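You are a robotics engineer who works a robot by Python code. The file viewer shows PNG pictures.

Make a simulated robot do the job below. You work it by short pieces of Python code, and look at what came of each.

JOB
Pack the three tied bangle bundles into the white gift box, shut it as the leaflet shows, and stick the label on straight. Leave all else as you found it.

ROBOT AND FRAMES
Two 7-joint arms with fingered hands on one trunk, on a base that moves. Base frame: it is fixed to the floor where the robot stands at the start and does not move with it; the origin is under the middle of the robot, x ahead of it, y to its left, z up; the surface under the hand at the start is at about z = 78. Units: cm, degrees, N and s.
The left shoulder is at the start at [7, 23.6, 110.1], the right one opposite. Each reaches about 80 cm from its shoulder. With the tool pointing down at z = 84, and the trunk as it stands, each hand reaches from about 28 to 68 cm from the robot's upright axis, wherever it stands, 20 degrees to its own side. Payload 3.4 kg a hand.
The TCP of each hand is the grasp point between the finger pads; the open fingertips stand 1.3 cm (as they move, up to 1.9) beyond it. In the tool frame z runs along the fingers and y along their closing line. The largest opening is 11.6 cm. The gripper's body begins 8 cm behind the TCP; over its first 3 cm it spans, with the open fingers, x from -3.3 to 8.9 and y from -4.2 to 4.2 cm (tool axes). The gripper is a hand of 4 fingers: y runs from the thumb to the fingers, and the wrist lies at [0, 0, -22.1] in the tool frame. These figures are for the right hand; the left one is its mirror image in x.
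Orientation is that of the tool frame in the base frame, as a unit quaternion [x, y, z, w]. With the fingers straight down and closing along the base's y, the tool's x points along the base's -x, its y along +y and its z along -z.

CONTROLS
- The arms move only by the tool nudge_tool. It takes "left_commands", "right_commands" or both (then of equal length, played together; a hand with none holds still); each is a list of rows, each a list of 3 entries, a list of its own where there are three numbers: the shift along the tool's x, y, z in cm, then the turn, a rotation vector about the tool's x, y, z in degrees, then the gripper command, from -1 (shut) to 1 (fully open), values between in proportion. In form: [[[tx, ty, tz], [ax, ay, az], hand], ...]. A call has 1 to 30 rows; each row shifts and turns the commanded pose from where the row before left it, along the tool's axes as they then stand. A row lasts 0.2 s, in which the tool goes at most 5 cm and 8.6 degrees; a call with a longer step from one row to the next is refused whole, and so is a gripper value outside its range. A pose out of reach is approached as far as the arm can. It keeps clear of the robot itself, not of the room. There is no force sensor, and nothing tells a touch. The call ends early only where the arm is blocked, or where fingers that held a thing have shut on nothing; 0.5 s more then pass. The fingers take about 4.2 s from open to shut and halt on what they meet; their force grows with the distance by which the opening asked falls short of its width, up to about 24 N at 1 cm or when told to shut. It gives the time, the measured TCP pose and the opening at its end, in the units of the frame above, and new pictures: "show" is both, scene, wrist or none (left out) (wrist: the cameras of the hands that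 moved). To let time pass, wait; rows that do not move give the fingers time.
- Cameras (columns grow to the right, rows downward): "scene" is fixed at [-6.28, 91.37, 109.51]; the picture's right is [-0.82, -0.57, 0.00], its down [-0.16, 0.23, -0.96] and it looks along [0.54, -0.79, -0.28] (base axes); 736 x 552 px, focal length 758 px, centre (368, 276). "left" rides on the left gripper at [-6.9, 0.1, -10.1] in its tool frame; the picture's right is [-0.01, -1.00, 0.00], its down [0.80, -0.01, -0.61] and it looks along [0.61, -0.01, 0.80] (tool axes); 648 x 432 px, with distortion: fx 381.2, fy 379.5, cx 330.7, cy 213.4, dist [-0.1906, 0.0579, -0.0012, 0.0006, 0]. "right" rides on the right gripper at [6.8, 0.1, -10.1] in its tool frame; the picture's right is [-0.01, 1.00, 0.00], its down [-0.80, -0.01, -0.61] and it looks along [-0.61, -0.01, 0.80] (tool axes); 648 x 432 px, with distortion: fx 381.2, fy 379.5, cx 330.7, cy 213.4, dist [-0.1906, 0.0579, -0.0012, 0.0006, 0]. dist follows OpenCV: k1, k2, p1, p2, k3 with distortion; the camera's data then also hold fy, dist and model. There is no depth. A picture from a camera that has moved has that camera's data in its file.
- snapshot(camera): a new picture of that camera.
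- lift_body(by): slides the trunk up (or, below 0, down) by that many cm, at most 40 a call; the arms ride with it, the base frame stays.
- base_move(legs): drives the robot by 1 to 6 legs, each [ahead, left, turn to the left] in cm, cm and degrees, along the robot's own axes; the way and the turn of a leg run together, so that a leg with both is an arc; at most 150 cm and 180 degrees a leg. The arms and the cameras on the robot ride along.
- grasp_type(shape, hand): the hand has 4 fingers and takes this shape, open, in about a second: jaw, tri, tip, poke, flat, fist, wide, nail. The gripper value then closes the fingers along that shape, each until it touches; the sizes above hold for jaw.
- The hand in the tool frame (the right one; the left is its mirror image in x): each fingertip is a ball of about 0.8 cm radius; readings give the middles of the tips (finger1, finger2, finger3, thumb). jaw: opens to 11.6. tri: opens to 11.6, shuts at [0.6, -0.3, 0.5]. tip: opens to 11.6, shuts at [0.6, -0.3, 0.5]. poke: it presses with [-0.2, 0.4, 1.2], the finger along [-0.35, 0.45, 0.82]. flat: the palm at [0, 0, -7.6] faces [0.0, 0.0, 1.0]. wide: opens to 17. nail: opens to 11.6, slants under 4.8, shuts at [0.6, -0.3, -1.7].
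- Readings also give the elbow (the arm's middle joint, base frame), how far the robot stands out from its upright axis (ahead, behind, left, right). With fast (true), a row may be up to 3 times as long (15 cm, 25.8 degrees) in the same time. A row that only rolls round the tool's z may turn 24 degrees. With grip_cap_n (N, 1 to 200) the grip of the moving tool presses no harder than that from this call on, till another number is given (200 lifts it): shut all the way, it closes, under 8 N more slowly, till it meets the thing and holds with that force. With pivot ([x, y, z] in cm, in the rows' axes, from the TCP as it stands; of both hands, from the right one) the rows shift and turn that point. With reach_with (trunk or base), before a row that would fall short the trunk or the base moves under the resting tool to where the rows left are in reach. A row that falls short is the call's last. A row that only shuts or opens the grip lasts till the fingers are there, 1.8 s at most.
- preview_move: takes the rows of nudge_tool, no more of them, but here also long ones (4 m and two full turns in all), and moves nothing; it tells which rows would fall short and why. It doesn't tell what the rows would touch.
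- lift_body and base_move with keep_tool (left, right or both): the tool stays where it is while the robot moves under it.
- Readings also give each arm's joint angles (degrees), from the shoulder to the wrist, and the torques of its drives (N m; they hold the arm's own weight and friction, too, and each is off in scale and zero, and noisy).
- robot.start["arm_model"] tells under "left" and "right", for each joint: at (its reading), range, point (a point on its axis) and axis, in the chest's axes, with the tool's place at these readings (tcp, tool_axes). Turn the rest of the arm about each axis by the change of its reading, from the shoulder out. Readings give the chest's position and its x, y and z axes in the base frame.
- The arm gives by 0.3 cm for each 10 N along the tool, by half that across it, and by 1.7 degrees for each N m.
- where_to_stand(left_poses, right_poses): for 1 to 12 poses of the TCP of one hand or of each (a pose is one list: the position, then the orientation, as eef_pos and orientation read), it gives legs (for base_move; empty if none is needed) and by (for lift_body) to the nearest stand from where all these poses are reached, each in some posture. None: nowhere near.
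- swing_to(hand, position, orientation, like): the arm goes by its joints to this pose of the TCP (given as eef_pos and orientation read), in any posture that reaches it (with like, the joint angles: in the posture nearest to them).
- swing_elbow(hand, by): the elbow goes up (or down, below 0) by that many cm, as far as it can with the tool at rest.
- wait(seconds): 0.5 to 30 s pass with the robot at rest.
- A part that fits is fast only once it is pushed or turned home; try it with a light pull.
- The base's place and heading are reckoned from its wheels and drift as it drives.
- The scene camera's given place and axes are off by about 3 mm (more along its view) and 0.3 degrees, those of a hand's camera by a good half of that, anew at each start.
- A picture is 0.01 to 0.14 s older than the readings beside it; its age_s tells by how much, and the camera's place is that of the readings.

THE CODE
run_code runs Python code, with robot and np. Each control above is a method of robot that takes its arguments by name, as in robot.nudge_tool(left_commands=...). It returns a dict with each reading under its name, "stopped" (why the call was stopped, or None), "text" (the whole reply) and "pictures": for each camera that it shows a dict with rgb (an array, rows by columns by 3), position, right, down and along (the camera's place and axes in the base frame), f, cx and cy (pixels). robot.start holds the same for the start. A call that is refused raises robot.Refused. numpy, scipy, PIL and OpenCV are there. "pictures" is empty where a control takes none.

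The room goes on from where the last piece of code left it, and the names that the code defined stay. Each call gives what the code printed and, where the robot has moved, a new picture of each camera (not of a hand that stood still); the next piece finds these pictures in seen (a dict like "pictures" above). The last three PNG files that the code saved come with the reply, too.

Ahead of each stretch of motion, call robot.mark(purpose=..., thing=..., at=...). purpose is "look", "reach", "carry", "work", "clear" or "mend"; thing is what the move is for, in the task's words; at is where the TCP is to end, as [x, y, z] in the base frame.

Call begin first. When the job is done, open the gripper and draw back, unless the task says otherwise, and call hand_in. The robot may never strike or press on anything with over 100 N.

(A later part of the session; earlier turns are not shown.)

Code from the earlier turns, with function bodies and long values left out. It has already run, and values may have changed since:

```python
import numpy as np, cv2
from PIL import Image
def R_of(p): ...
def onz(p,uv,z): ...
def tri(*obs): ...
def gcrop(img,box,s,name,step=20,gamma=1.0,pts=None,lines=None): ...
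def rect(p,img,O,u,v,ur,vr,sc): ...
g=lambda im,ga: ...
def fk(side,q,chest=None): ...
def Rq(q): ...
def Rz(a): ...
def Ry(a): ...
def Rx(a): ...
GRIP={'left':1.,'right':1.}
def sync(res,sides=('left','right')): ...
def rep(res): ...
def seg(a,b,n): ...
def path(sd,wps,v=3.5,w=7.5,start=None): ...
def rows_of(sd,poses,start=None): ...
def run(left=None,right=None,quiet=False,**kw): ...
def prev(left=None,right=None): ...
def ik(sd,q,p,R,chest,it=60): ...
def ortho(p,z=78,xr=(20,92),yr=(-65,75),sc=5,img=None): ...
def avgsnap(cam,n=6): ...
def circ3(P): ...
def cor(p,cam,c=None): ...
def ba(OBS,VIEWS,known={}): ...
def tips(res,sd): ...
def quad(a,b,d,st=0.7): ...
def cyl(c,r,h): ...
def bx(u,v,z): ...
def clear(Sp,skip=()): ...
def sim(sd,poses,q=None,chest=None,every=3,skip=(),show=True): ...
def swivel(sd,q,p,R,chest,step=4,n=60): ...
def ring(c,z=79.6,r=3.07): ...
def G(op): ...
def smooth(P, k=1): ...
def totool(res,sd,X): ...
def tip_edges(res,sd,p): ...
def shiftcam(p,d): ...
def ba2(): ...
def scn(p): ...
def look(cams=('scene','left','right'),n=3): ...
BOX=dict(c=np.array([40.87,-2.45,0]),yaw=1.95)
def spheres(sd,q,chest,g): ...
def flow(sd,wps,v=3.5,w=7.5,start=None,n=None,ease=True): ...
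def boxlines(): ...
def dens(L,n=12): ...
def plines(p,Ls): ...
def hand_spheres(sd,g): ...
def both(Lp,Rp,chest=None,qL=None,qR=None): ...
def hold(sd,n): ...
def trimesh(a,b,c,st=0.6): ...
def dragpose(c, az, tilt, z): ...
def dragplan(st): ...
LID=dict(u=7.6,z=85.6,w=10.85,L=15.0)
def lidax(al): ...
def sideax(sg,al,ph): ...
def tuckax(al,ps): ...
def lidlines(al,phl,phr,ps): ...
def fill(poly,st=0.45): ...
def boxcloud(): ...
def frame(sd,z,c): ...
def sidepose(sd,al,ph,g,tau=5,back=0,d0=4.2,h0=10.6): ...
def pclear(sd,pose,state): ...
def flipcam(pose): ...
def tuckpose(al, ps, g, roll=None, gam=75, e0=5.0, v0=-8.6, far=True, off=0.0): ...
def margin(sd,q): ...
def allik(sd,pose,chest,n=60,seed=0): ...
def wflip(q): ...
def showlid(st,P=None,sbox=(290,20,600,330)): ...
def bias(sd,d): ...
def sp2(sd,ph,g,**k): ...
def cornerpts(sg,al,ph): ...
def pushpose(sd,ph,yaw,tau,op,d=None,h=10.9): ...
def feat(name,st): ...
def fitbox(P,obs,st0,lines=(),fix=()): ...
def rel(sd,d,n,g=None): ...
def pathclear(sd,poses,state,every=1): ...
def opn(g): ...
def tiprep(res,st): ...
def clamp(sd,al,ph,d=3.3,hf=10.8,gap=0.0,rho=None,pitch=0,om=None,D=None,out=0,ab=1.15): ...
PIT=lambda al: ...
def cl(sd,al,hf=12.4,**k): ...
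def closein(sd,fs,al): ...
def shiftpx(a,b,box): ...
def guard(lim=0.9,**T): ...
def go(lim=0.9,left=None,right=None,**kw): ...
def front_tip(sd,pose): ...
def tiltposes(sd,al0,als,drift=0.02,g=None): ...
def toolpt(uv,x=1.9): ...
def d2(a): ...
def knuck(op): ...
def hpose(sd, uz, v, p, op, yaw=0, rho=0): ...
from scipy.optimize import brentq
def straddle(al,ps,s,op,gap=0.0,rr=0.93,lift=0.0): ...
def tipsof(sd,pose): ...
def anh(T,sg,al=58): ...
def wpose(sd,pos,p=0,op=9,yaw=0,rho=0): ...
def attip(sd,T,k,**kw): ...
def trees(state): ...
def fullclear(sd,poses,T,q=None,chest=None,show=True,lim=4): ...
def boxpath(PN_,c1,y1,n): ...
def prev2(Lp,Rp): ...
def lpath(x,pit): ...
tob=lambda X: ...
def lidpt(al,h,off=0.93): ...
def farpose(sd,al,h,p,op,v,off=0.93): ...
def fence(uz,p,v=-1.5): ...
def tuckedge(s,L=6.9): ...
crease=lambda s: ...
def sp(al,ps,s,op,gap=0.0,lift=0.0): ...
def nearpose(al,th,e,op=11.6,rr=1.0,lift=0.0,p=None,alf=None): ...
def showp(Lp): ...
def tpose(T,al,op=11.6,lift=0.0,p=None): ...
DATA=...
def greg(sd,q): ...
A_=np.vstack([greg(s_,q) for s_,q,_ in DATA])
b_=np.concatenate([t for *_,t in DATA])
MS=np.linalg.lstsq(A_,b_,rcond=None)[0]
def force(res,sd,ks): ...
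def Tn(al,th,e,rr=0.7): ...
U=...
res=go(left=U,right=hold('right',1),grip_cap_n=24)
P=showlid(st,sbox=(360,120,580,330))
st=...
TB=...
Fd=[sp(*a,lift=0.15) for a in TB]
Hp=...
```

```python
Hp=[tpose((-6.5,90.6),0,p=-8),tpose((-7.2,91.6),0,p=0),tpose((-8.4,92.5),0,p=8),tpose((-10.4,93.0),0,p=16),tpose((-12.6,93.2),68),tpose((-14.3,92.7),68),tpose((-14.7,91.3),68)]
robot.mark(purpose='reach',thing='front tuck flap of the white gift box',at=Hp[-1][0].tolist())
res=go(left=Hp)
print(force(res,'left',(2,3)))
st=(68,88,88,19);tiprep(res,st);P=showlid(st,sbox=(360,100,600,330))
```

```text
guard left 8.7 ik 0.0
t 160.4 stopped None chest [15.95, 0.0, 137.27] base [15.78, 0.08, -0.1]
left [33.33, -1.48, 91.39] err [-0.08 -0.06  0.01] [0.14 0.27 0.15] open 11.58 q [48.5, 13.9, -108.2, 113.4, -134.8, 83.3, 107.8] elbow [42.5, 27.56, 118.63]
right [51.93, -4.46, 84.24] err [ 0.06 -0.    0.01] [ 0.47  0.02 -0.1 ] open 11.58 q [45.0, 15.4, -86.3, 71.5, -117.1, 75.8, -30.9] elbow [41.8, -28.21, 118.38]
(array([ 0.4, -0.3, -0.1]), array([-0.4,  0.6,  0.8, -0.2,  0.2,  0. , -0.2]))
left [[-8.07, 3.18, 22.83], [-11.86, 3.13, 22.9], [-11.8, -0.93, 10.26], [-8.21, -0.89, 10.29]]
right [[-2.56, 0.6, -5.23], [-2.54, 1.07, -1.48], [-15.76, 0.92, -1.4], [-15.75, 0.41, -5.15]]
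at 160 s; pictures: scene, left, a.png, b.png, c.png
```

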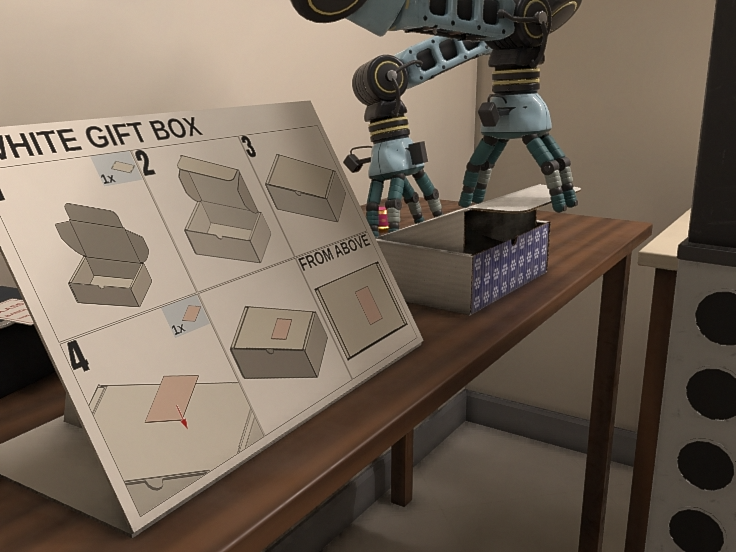

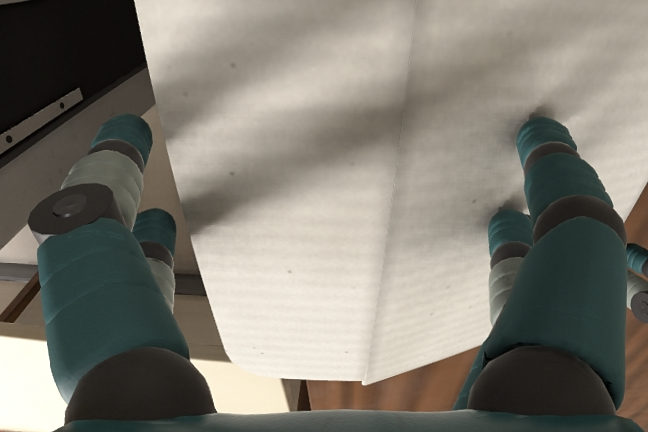

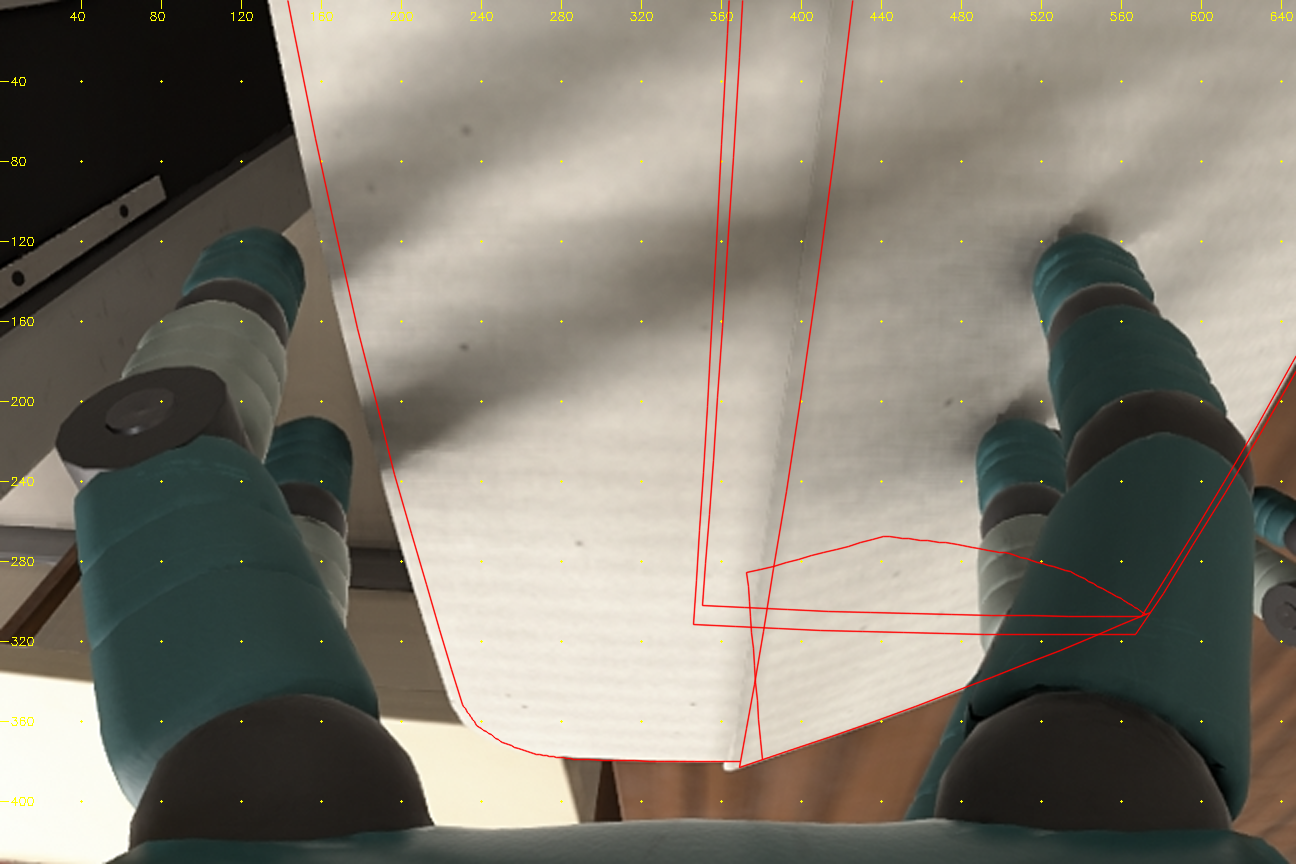

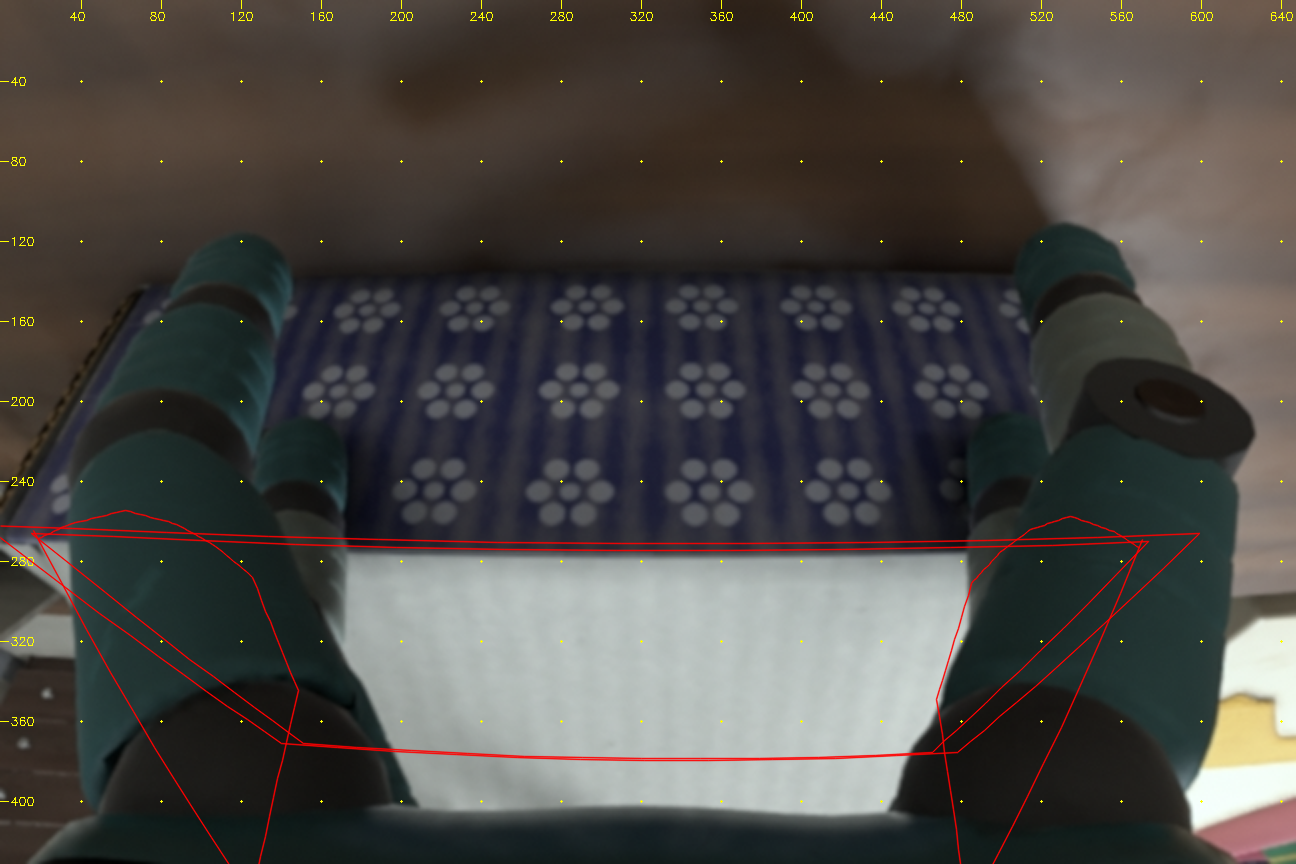

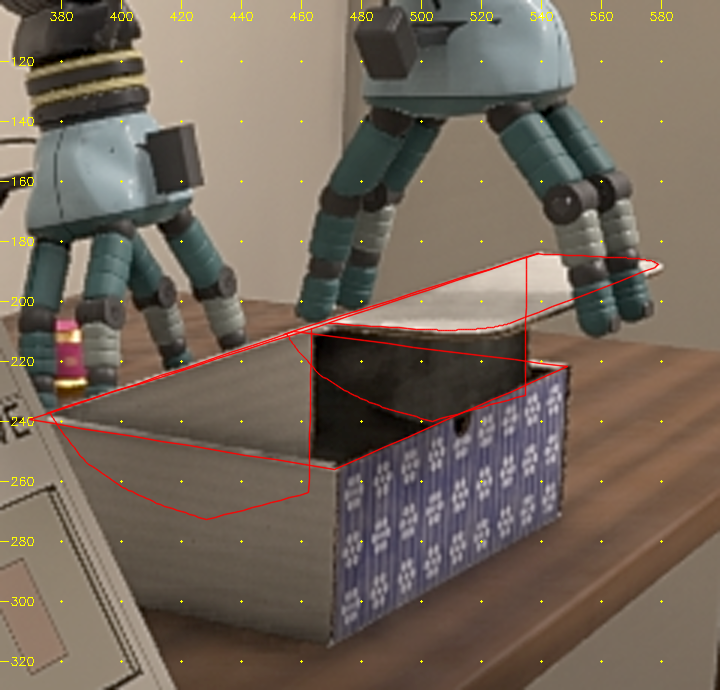

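```python
TB=[(68.3,19,0.85,11.6,0.25),(68,24,0.85,11.6,-0.2),(67,31,0.85,11.6,-0.35),(65.5,39,0.85,11.6,-0.4),(63.5,49,0.85,11.6,-0.4),(61.5,58,0.85,11.6,-0.35)]
Fd=[sp(*a,lift=0.15) for a in TB]
robot.mark(purpose='work',thing='front tuck flap of the white gift box',at=Fd[-1][0].tolist())
res=go(left=Fd)
print(force(res,'left',(0,1)),force(res,'right',(1,2)))
st=(61.5,88,88,59);tiprep(res,st);print(tob(tips(res,'left')).round(2).tolist());P=showlid(st,sbox=(360,100,600,330))
```

```text
guard left 8.6 ik 0.0
t 162.1 stopped None chest [15.95, 0.0, 137.26] base [15.78, 0.08, -0.1]
left [35.51, -1.45, 90.12] err [-0.32  0.01  0.01] [ 0.32  0.7  -0.15] open 11.58 q [48.6, 11.7, -112.9, 112.6, -146.7, 85.5, 113.0] elbow [42.48, 26.53, 118.21]
right [52.15, -4.45, 84.25] err [0.28 0.01 0.02] [ 0.44 -0.34 -0.33] open 11.5 q [45.1, 15.4, -86.3, 71.3, -117.2, 75.7, -30.9] elbow [42.2, -28.12, 117.99]
(array([ 8.1, -1.5, -1.6]), array([-0.8,  0.9,  0.3,  0.1, -0. , -0. , -0.1])) (array([-6.4, -0.4,  0.1]), array([ 0.4,  0.1, -0.4,  0.4, -0.1, -0. ,  0.2]))
left [[-7.99, 6.83, 19.28], [-11.7, 6.81, 19.34], [-11.78, -0.85, 8.35], [-8.19, -0.83, 8.36]]
right [[-2.57, -0.11, -5.43], [-2.57, 0.77, -1.71], [-15.78, 0.69, -1.74], [-15.76, -0.31, -5.38]]
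[[-12.6, 2.91, 88.9], [-12.64, -0.8, 88.95], [0.67, -0.88, 90.44], [0.65, 2.71, 90.41]]
at 162 s; pictures: scene, left, a.png, b.png, c.png
```

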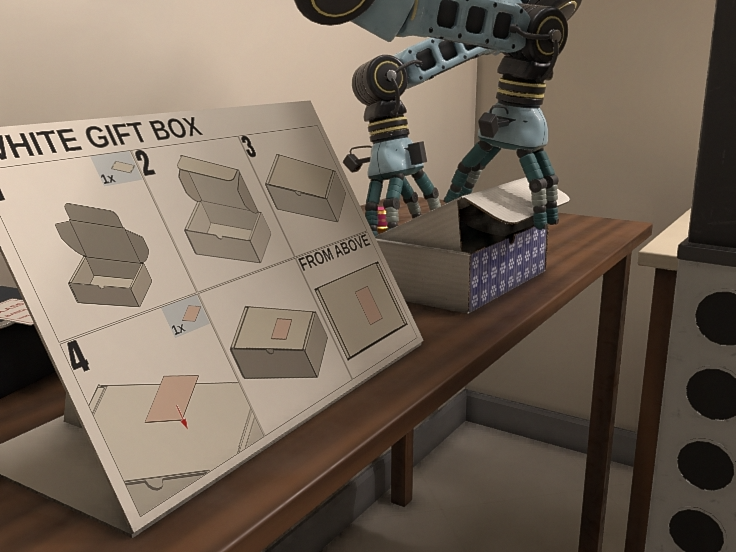

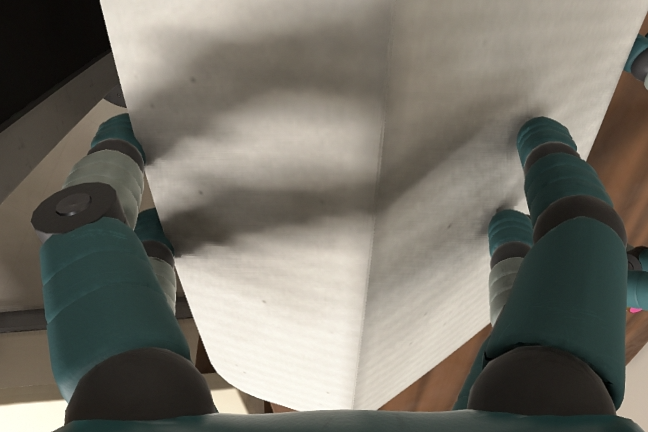

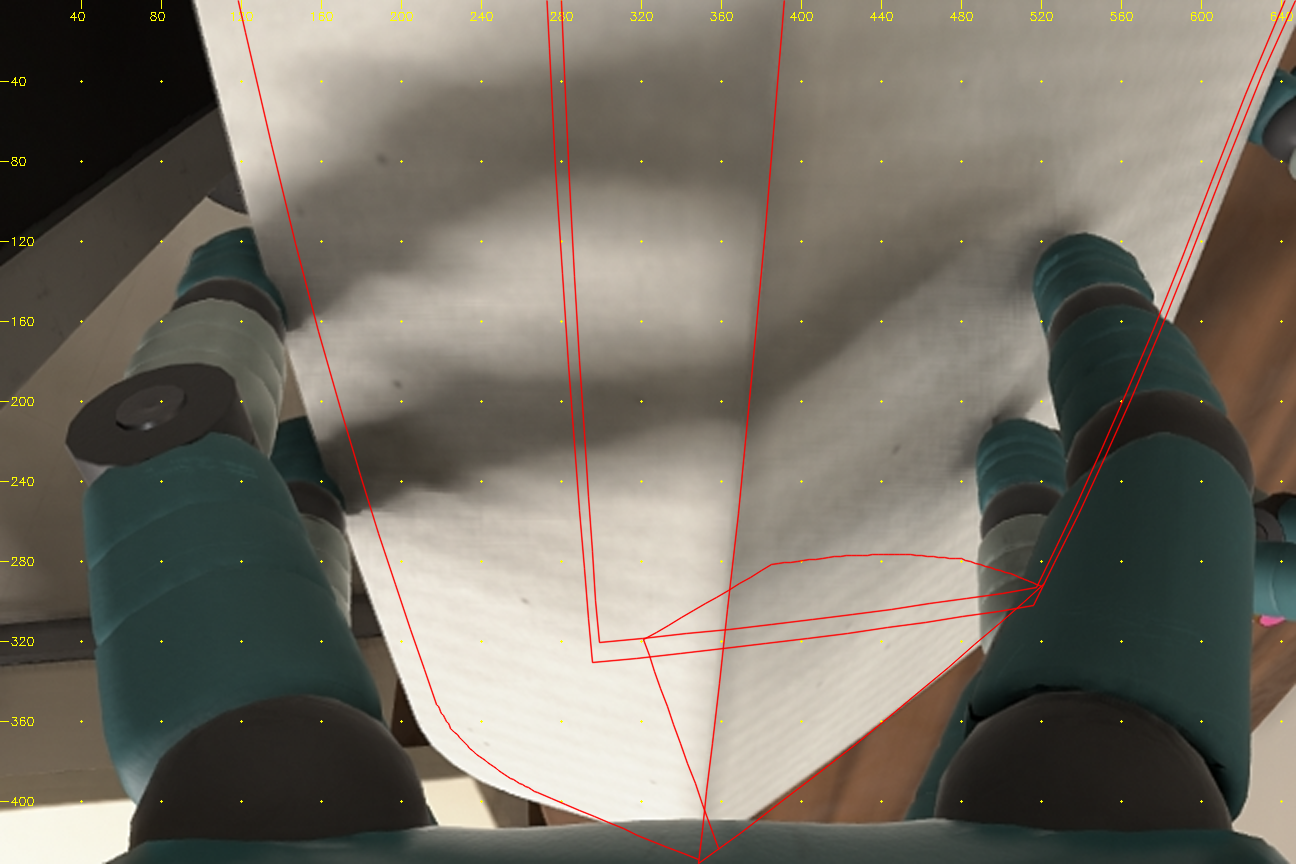

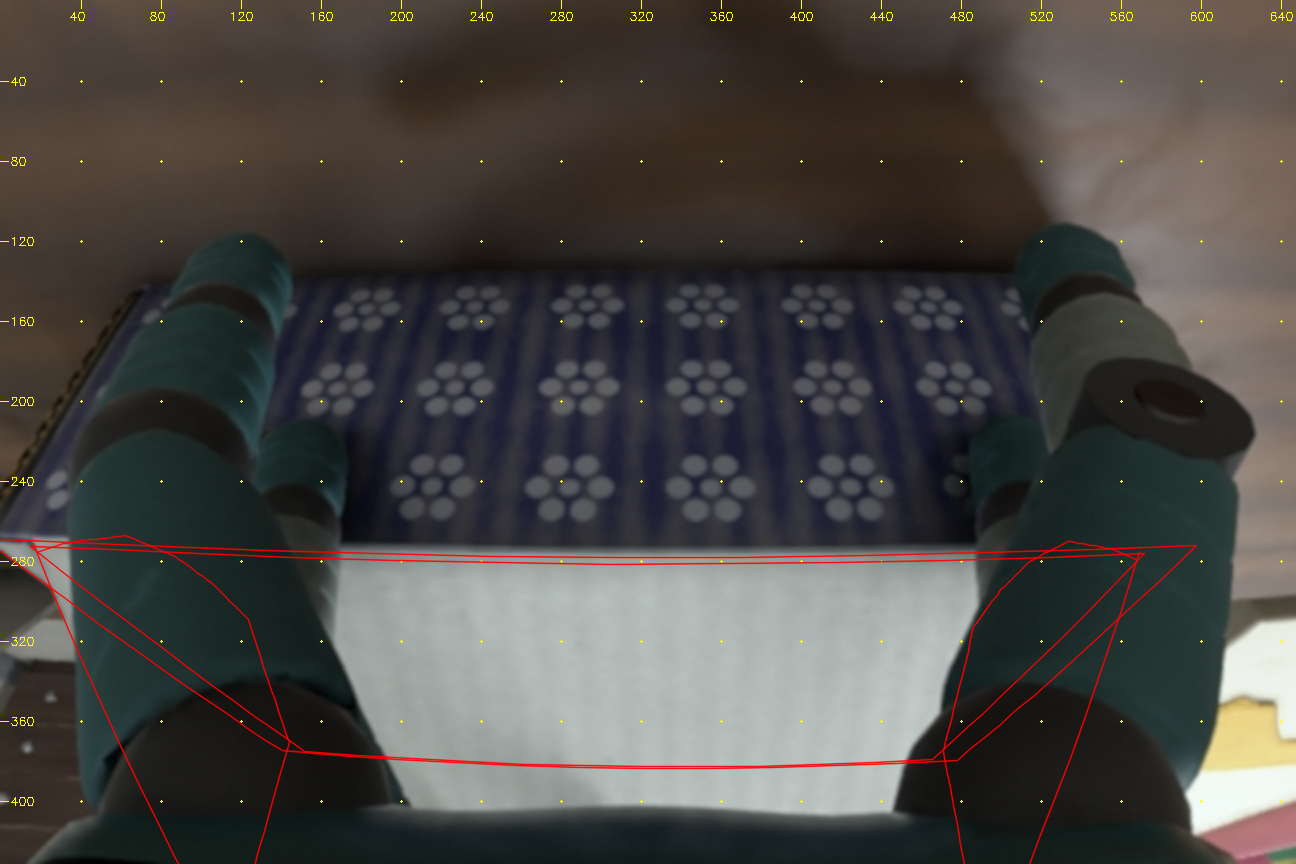

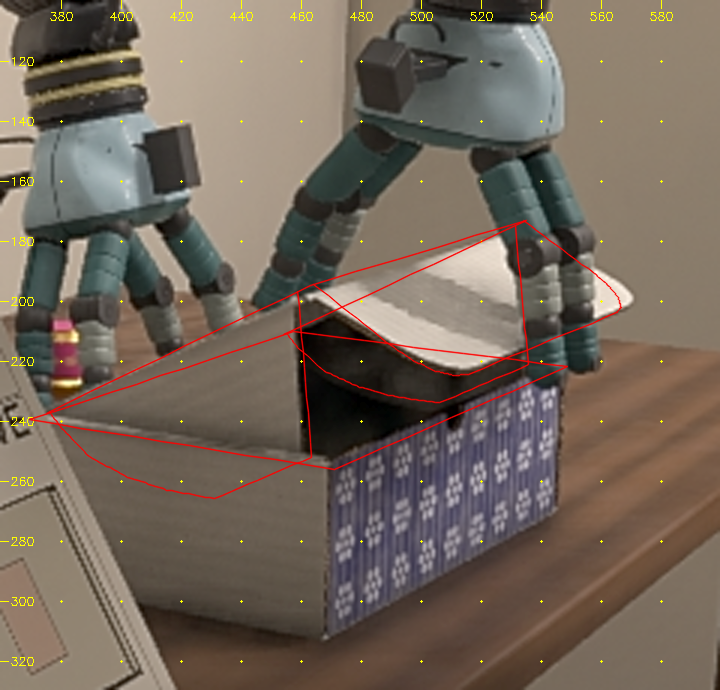

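```python
def segd(P_,A,B):
    t=np.clip((P_-A)@(B-A)/((B-A)@(B-A)),0,1);return np.linalg.norm(P_-A-t*(B-A))
def edgepose(al,ps,s,op,p,du=0.8,dz=0,info=True):
    H=np.array([LID['u'],LID['z']]);C=H+15*d2(al);E=C+6.85*d2(al+ps);D=op+1.6;ky,kz=knuck(op);tf=180-np.degrees(np.arctan2(D/2-ky,0.5-kz))-p
    T=E+s*d2(tf)-0.68*d2(tf+90);w=d2(270-p);z=d2(180-p);O=T+D/2*w-0.5*z;K=O-ky*w+kz*z;B=O-2.65*w-7.9*z;far=T+D*w
    if info:print(al,ps,'E',E.round(1),'normal',round(tf+90),'line',round(270-np.degrees(np.arctan2(E[1]-H[1],H[0]-E[0]))),'ridge-prox %.1f palm %.1f'%(segd(C,K,B)-1.2,(C-O)@z+7.6),'far n %.1f'%(-(far-H)@d2(al+90)-1),'wall %.1f'%(np.linalg.norm(T-[-7.6,85.65])-0.85))
    return tpose(T+[du,dz],al,op=op,p=p)
TE=[(60,66,11.6,-11),(58,76,11.6,-13),(56,86,11.6,-15),(54,96,11.2,-16.5),(52,105,10.7,-17.5),(50.5,112,10.3,-18)]
E1=[edgepose(a,ps,1.2,op,p) for a,ps,op,p in TE]
E2=[edgepose(a,ps,1.2,op,p) for a,ps,op,p in ((49,118,9.9,-18),(47.5,124,9.5,-18),(46.5,128,9.2,-18))]
both(E1+E2,hold('right',1));prev2(E1+E2,hold('right',1))
```

```text
60 66 E [-10.9  89.2] normal 268 line 259 ridge-prox 4.1 palm 4.2 far n 0.0 wall 3.8
58 76 E [-10.   88.9] normal 270 line 260 ridge-prox 3.4 palm 3.6 far n 0.3 wall 2.9
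56 86 E [-9.1 88.7] normal 272 line 260 ridge-prox 2.7 palm 3.0 far n 0.8 wall 1.9
54 96 E [-8.  88.6] normal 275 line 259 ridge-prox 2.1 palm 2.3 far n 1.0 wall 1.1
52 105 E [-6.9 88.6] normal 279 line 259 ridge-prox 1.5 palm 1.8 far n 1.2 wall 0.8
50.5 112 E [-6.  88.7] normal 282 line 258 ridge-prox 1.0 palm 1.4 far n 1.4 wall 1.2
49 118 E [-5.3 88.9] normal 285 line 256 ridge-prox 0.6 palm 1.1 far n 1.6 wall 1.9
47.5 124 E [-4.5 89.1] normal 287 line 254 ridge-prox 0.1 palm 0.8 far n 1.8 wall 2.7
46.5 128 E [-3.9 89.2] normal 289 line 253 ridge-prox -0.1 palm 0.6 far n 1.9 wall 3.2
hand-hand [5.8 5.  4.2 3.6 3.  2.5 2.1 1.6 1.3]
every row is in reach
at 163 s; pictures: scene
```

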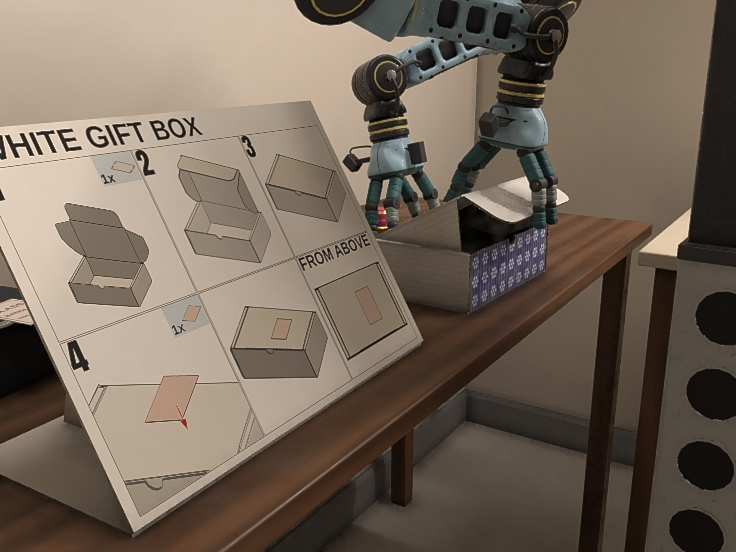

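```python
TE=[(60,66,11.6,-11),(58,76,11.6,-12),(56,86,11.6,-12.5),(54,96,11.6,-13),(52,105,11.2,-14.5),(50.5,112,10.7,-16)]
E1=[edgepose(a,ps,1.2,op,p) for a,ps,op,p in TE]
robot.mark(purpose='work',thing='front tuck flap of the white gift box',at=E1[-1][0].tolist())
res=go(left=E1)
print(force(res,'left',(0,1)),force(res,'right',(1,2)),res['left_fingertips'])
BOX['c']=np.array([41.75,-2.55,0])
st=(50.5,88,88,110);print(tob(tips(res,'left')).round(2).tolist());P=showlid(st,sbox=(360,100,600,330))
```

```text
60 66 E [-10.9  89.2] normal 268 line 259 ridge-prox 4.1 palm 4.2 far n 0.0 wall 3.8
58 76 E [-10.   88.9] normal 269 line 260 ridge-prox 3.3 palm 3.5 far n 0.1 wall 2.9
56 86 E [-9.1 88.7] normal 269 line 260 ridge-prox 2.4 palm 2.7 far n 0.4 wall 2.0
54 96 E [-8.  88.6] normal 270 line 259 ridge-prox 1.6 palm 2.1 far n 0.8 wall 1.2
52 105 E [-6.9 88.6] normal 273 line 259 ridge-prox 1.0 palm 1.6 far n 1.2 wall 0.9
50.5 112 E [-6.  88.7] normal 278 line 258 ridge-prox 0.7 palm 1.3 far n 1.5 wall 1.2
guard left 8.6 ik 0.0
t 164.6 stopped None chest [15.95, 0.02, 137.23] base [15.78, 0.08, -0.1]
left [41.43, -1.64, 89.4] err [-0.09 -0.09 -0.2 ] [ 0.03 -0.18  0.07] open 10.33 q [51.9, 11.6, -114.0, 108.6, -152.2, 83.4, 112.6] elbow [43.56, 26.72, 119.43]
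right [51.76, -4.46, 84.03] err [-0.11 -0.   -0.2 ] [ 0.36 -0.22 -0.09] open 11.63 q [45.0, 15.5, -86.4, 71.7, -117.2, 75.9, -30.8] elbow [42.29, -28.44, 118.09]
(array([ 1.5, -1.2, -1. ]), array([-0.3,  0.1, -0.2,  0.3, -0.1,  0. , -0. ])) (array([-0.8, -0.8, -0.7]), array([-0.2,  0. , -0.1,  0.6, -0.2,  0. ,  0.1])) [[-1.94, 4.86, 0.81], [1.89, 4.92, 0.77], [1.91, -4.98, 0.85], [-1.8, -5.42, 0.66]]
[[-4.78, 2.84, 87.27], [-4.84, -0.99, 87.29], [4.69, -1.0, 89.97], [5.05, 2.71, 90.28]]
at 165 s; pictures: scene, left, a.png, b.png, c.png
```

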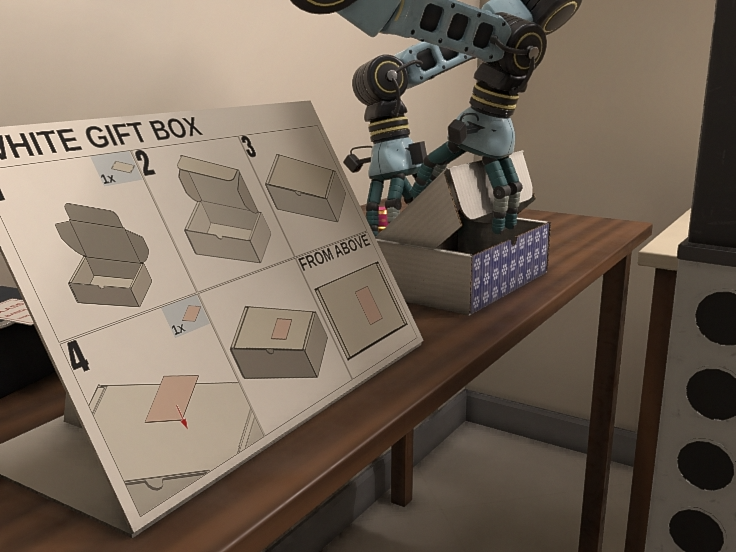

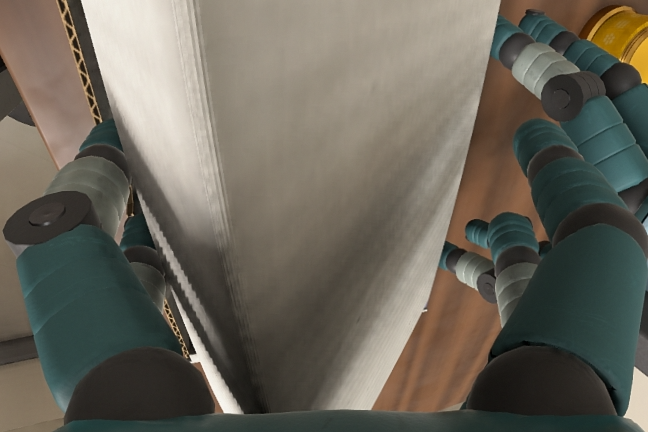

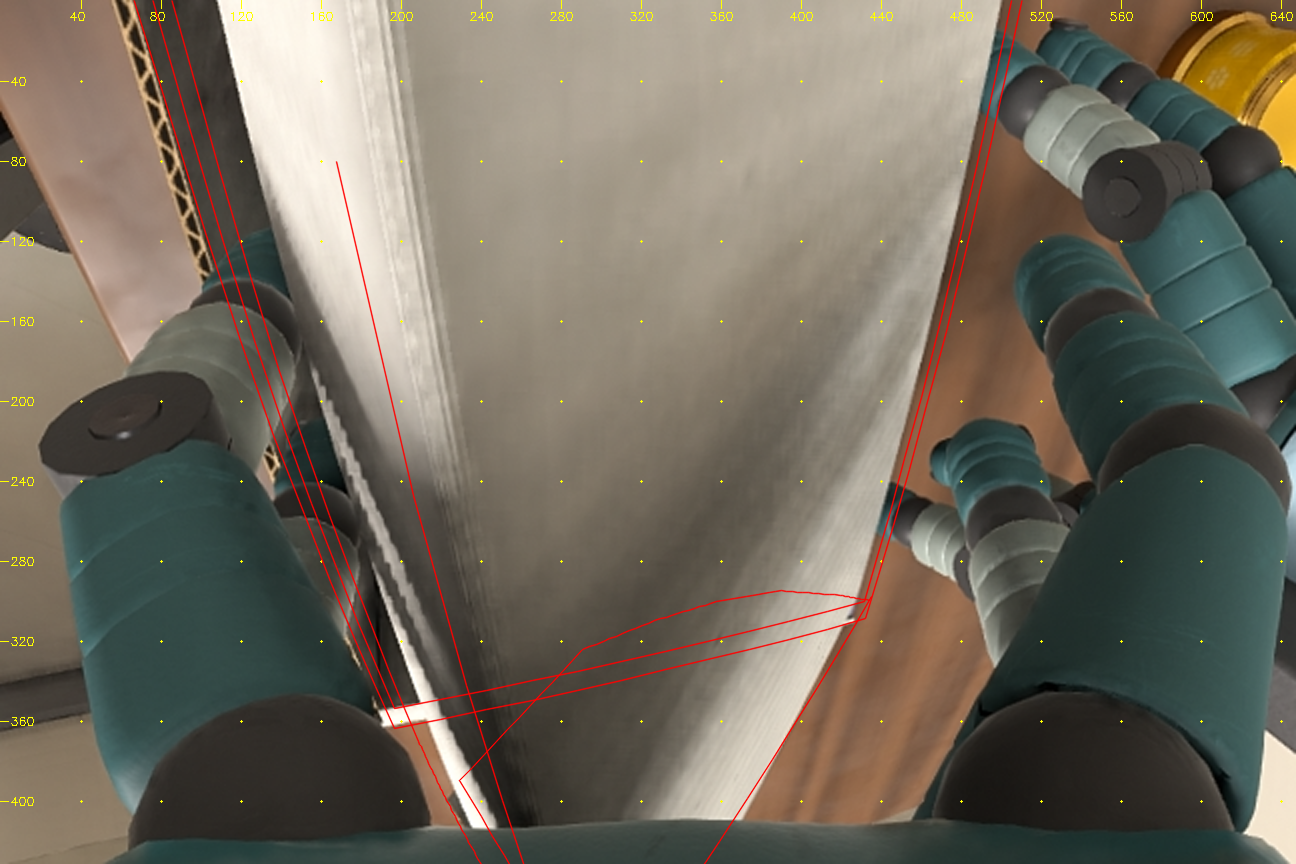

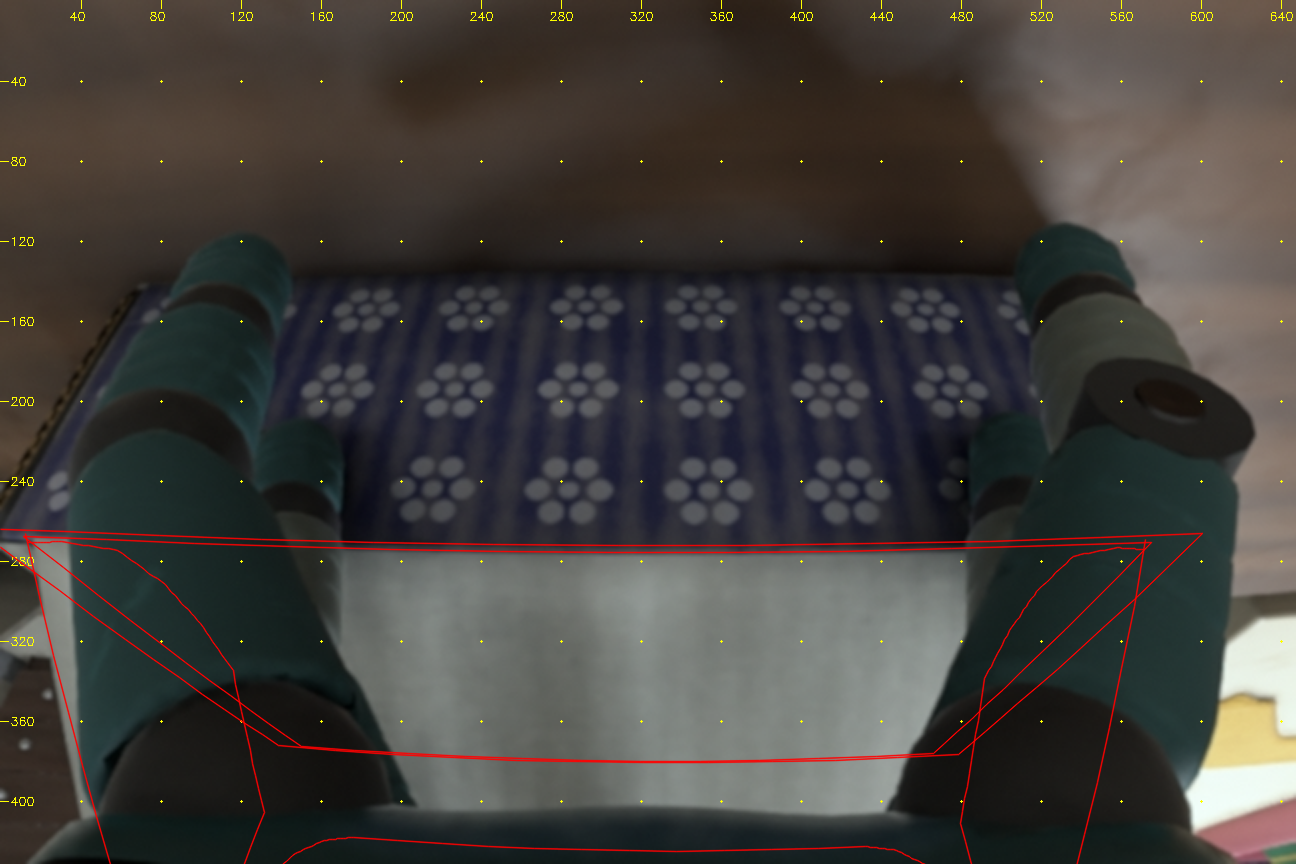

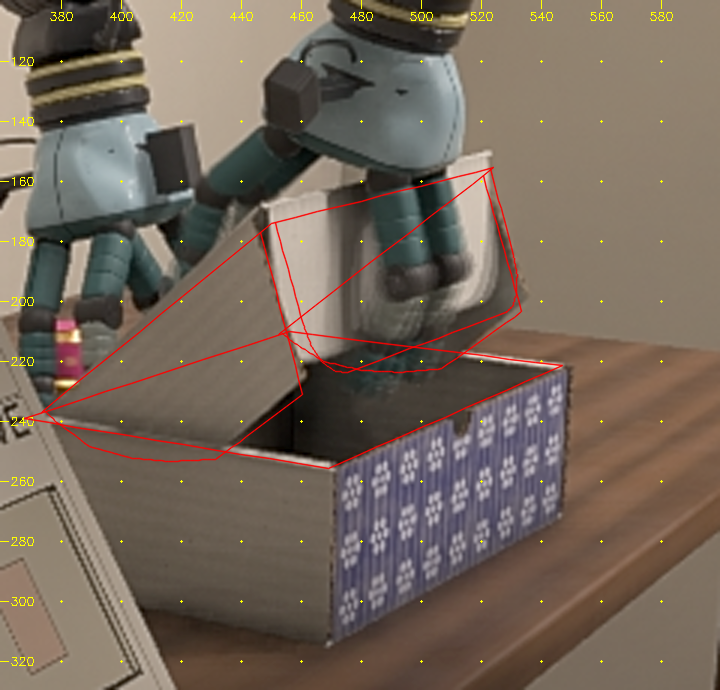

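```python
ims=[robot.snapshot(camera='scene') for i in range(4)]
print([k for k in ims[0]],ims[0]['text'][:300])
Image.fromarray(np.hstack([cv2.resize(i['pictures']['scene']['rgb'][140:270,440:560],None,fx=3,fy=3,interpolation=cv2.INTER_CUBIC) for i in ims])).save('c.png')
print(robot.preview_move(left_commands=[[[0,0,0],[0,0,0],GRIP['left']]])['text'])
P=look(n=1)
gcrop(P['left']['rgb'],(0,0,648,432),2,'a.png',step=40);gcrop(P['scene']['rgb'],(420,130,570,280),7,'b.png',gamma=0.8)
```

```text
['stopped', 'text', 'taken', 'pictures'] taken
every row is in reach
left fingertips at the last pose, as now bent (base frame): [[36.1, 0.4, 87.3], [35.6, -3.4, 87.4], [47.5, -3.5, 90.7], [47.7, 0.2, 90.7]]
at 166 s; pictures: scene, c.png, a.png, b.png
```

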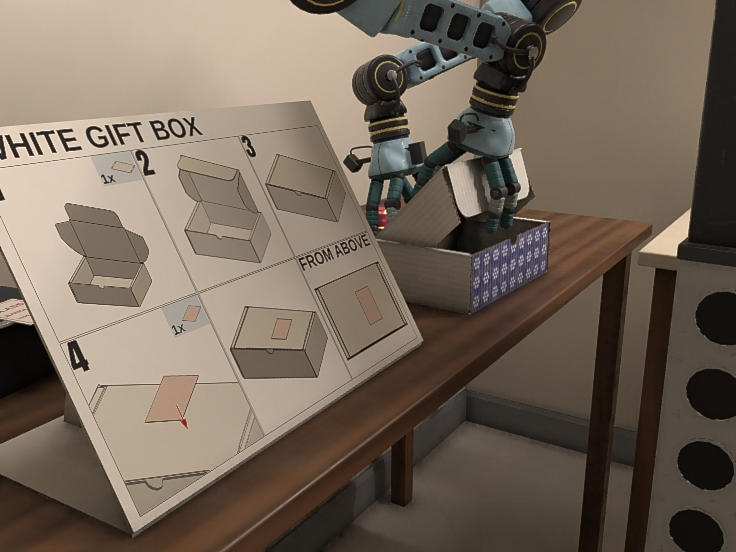

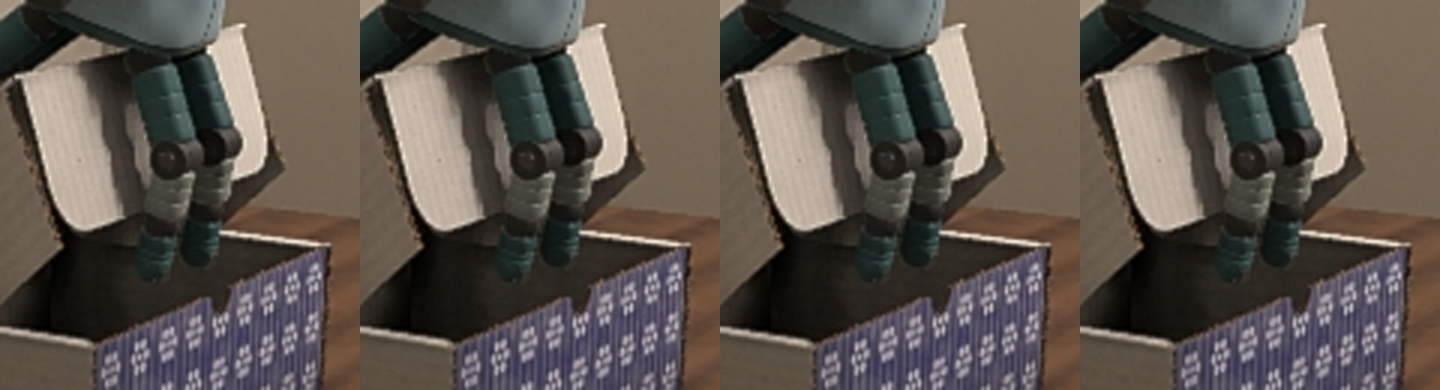

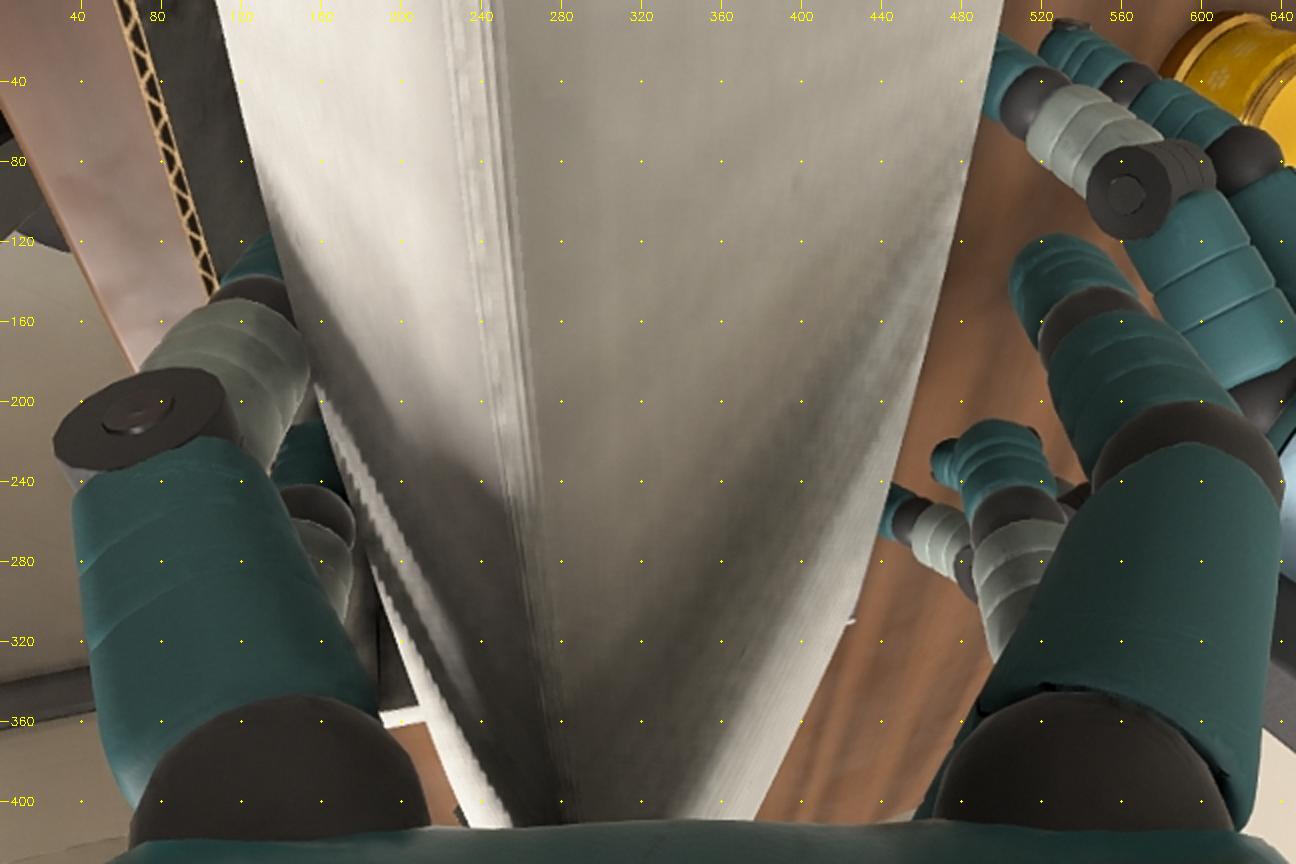

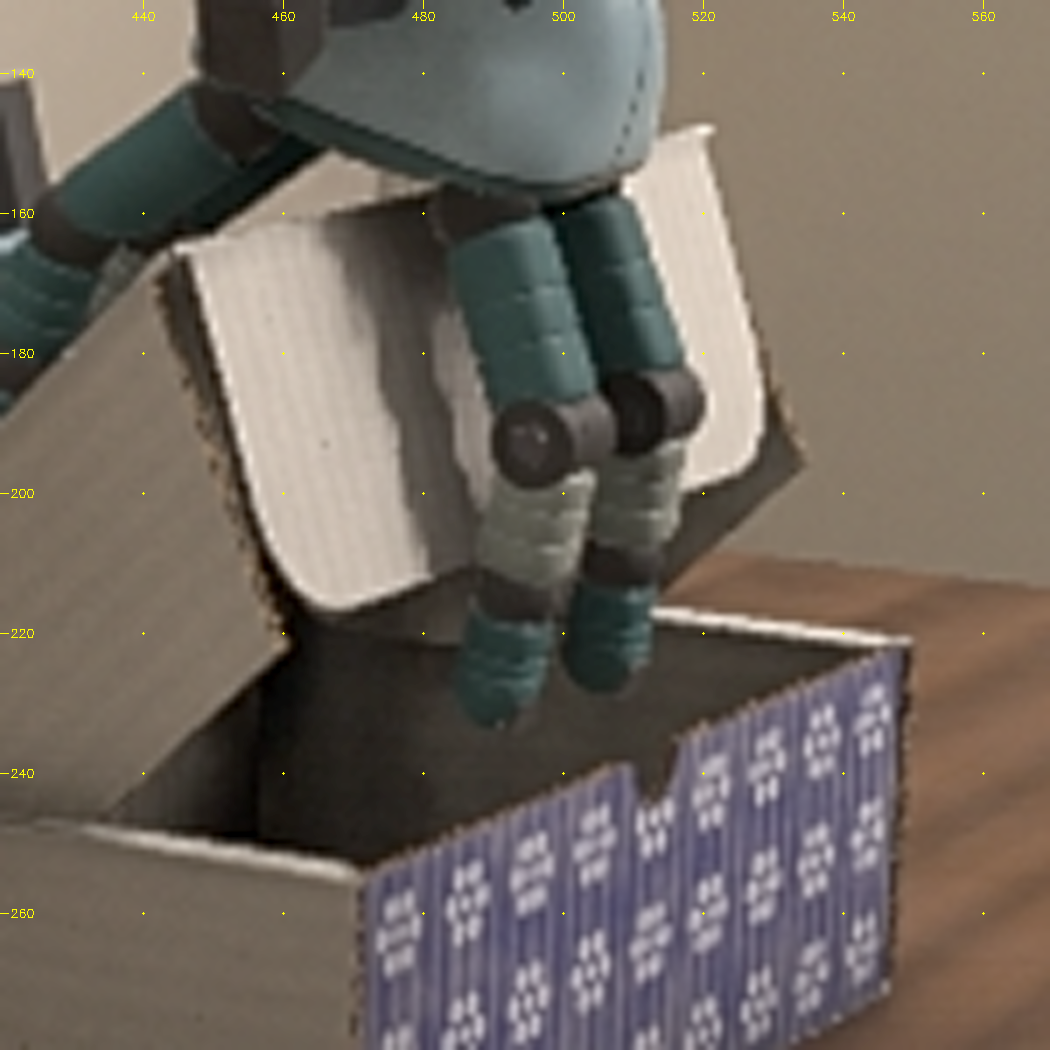

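```python
P37=P
st=fitbox(P,[('scene','FLT',(471,255)),('scene','FRT',(549,221)),('scene','FRB',(546.5,271)),('scene','LTL',(445.5,165)),('scene','LTR',(521,148)),('scene','LF1',(460.5,222)),('scene','RF1',(534,195.5)),('left','BRT',(427,311))],(45,88,88,117),lines=[('left',tuckedge,(121,50)),('scene',tuckedge,(478,213))],fix=(2,))
BOX.update(c=np.array([41.48,-2.55,0]),yaw=-0.88)
def model(T,p,al=None,op=10.7):
    H=np.array([LID['u'],LID['z']]);T=np.array(T,float);D=op+1.6;ky,kz=knuck(op);w=d2(270-p);z=d2(180-p);O=T+D/2*w-0.5*z;K=O-ky*w+kz*z;B=O-2.65*w-7.9*z;far=T+D*w
    af=brentq(lambda a:(far-H)@d2(a+90)+0.95,0,140);al=af if al is None else al;C=H+15*d2(al)
    for th in np.arange(215,90,-0.25):
        X=C+np.linspace(0.5,6.85,40)[:,None]*d2(th);d=[segd(x,T,K) for x in X]
        if min(d)<0.7:break
    E=C+6.85*d2(th);e_=0.5+6.35*np.argmin(d)/39
    print(T,p,'far',far.round(1),'al_far %.1f al %.1f ps %.0f'%(af,al,th-al),'E',E.round(1),'e %.1f'%e_,'ridge-prox %.1f dist %.1f palm %.1f'%(segd(C,K,B)-1.2,segd(C,T,K)-0.9,(C-O)@z+7.6),'wall %.1f'%(np.linalg.norm(T-[-7.6,85.65])-0.85))
    return tpose(T,0,op=op,p=p)
S1=[model(*a) for a in (((-7.2,87.4),-15.5,47),((-8.4,87.5),-13.5),((-8.5,87.8),-10),((-8.5,88.3),-6.5),((-8.5,88.9),-3),((-8.4,89.4),0.5))]
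S2=[model(*a) for a in (((-7.8,89.35),-4,59.5),((-7.2,89.0),-9,60.5),((-7.1,88.4),-11,62.5),((-7.3,87.7),-11,65.3),((-7.55,87.0),-11,68))]
```

```text
box [41.4  -2.6  -0.88] state [ 45.18  86.03  89.42 116.72] res [ 0.8  1.   0.3  0.7 -0.5  0.5  0.7  0.3 -0.1  0.  -0.1 -0.5 -0.1 -0.2  0.7  0.  -0.   0. ]
[-7.2 87.4] -15.5 far [ 4.7 90.7] al_far 40.0 al 47.0 ps 102 E [-6.8 90. ] e 6.8 ridge-prox 1.5 dist 5.0 palm 0.9 wall 0.9
[-8.4 87.5] -13.5 far [ 3.6 90.4] al_far 49.7 al 49.7 ps 94 E [-7.9 89.9] e 6.8 ridge-prox 2.1 dist 5.1 palm 1.5 wall 1.2
[-8.5 87.8] -10 far [ 3.6 89.9] al_far 52.7 al 52.7 ps 96 E [-7.9 88.9] e 6.8 ridge-prox 1.6 dist 4.0 palm 1.9 wall 1.5
[-8.5 88.3] -6.5 far [ 3.7 89.7] al_far 54.0 al 54.0 ps 97 E [-7.8 88.5] e 6.8 ridge-prox 1.3 dist 3.2 palm 2.4 wall 1.9
[-8.5 88.9] -3 far [ 3.8 89.5] al_far 54.9 al 54.9 ps 96 E [-8.  88.3] e 6.5 ridge-prox 1.2 dist 2.6 palm 2.9 wall 2.5
[-8.4 89.4] 0.5 far [ 3.9 89.3] al_far 56.5 al 56.5 ps 93 E [-8.4 88.1] e 5.7 ridge-prox 1.0 dist 1.9 palm 3.5 wall 3.0
[-7.8  89.35] -4 far [ 4.5 90.2] al_far 44.7 al 59.5 ps 97 E [-8.1 87. ] e 4.6 ridge-prox 1.0 dist 1.3 palm 4.3 wall 2.9
[-7.2 89. ] -9 far [ 4.9 90.9] al_far 36.2 al 60.5 ps 105 E [-7.1 86.4] e 4.4 ridge-prox 0.7 dist 0.9 palm 4.3 wall 2.5
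[-7.1 88.4] -11 far [ 5.  90.7] al_far 37.1 al 62.5 ps 108 E [-6.8 85.9] e 4.4 ridge-prox 0.5 dist 0.7 palm 4.2 wall 1.9
[-7.3 87.7] -11 far [ 4.8 90. ] al_far 43.6 al 65.3 ps 107 E [-7.  85.2] e 4.4 ridge-prox 0.3 dist 0.6 palm 4.2 wall 1.2
[-7.55 87.  ] -11 far [ 4.5 89.3] al_far 51.6 al 68.0 ps 105 E [-7.2 84.5] e 4.4 ridge-prox 0.3 dist 0.6 palm 4.1 wall 0.5
at 166 s; pictures: none, as the robot has not moved
```

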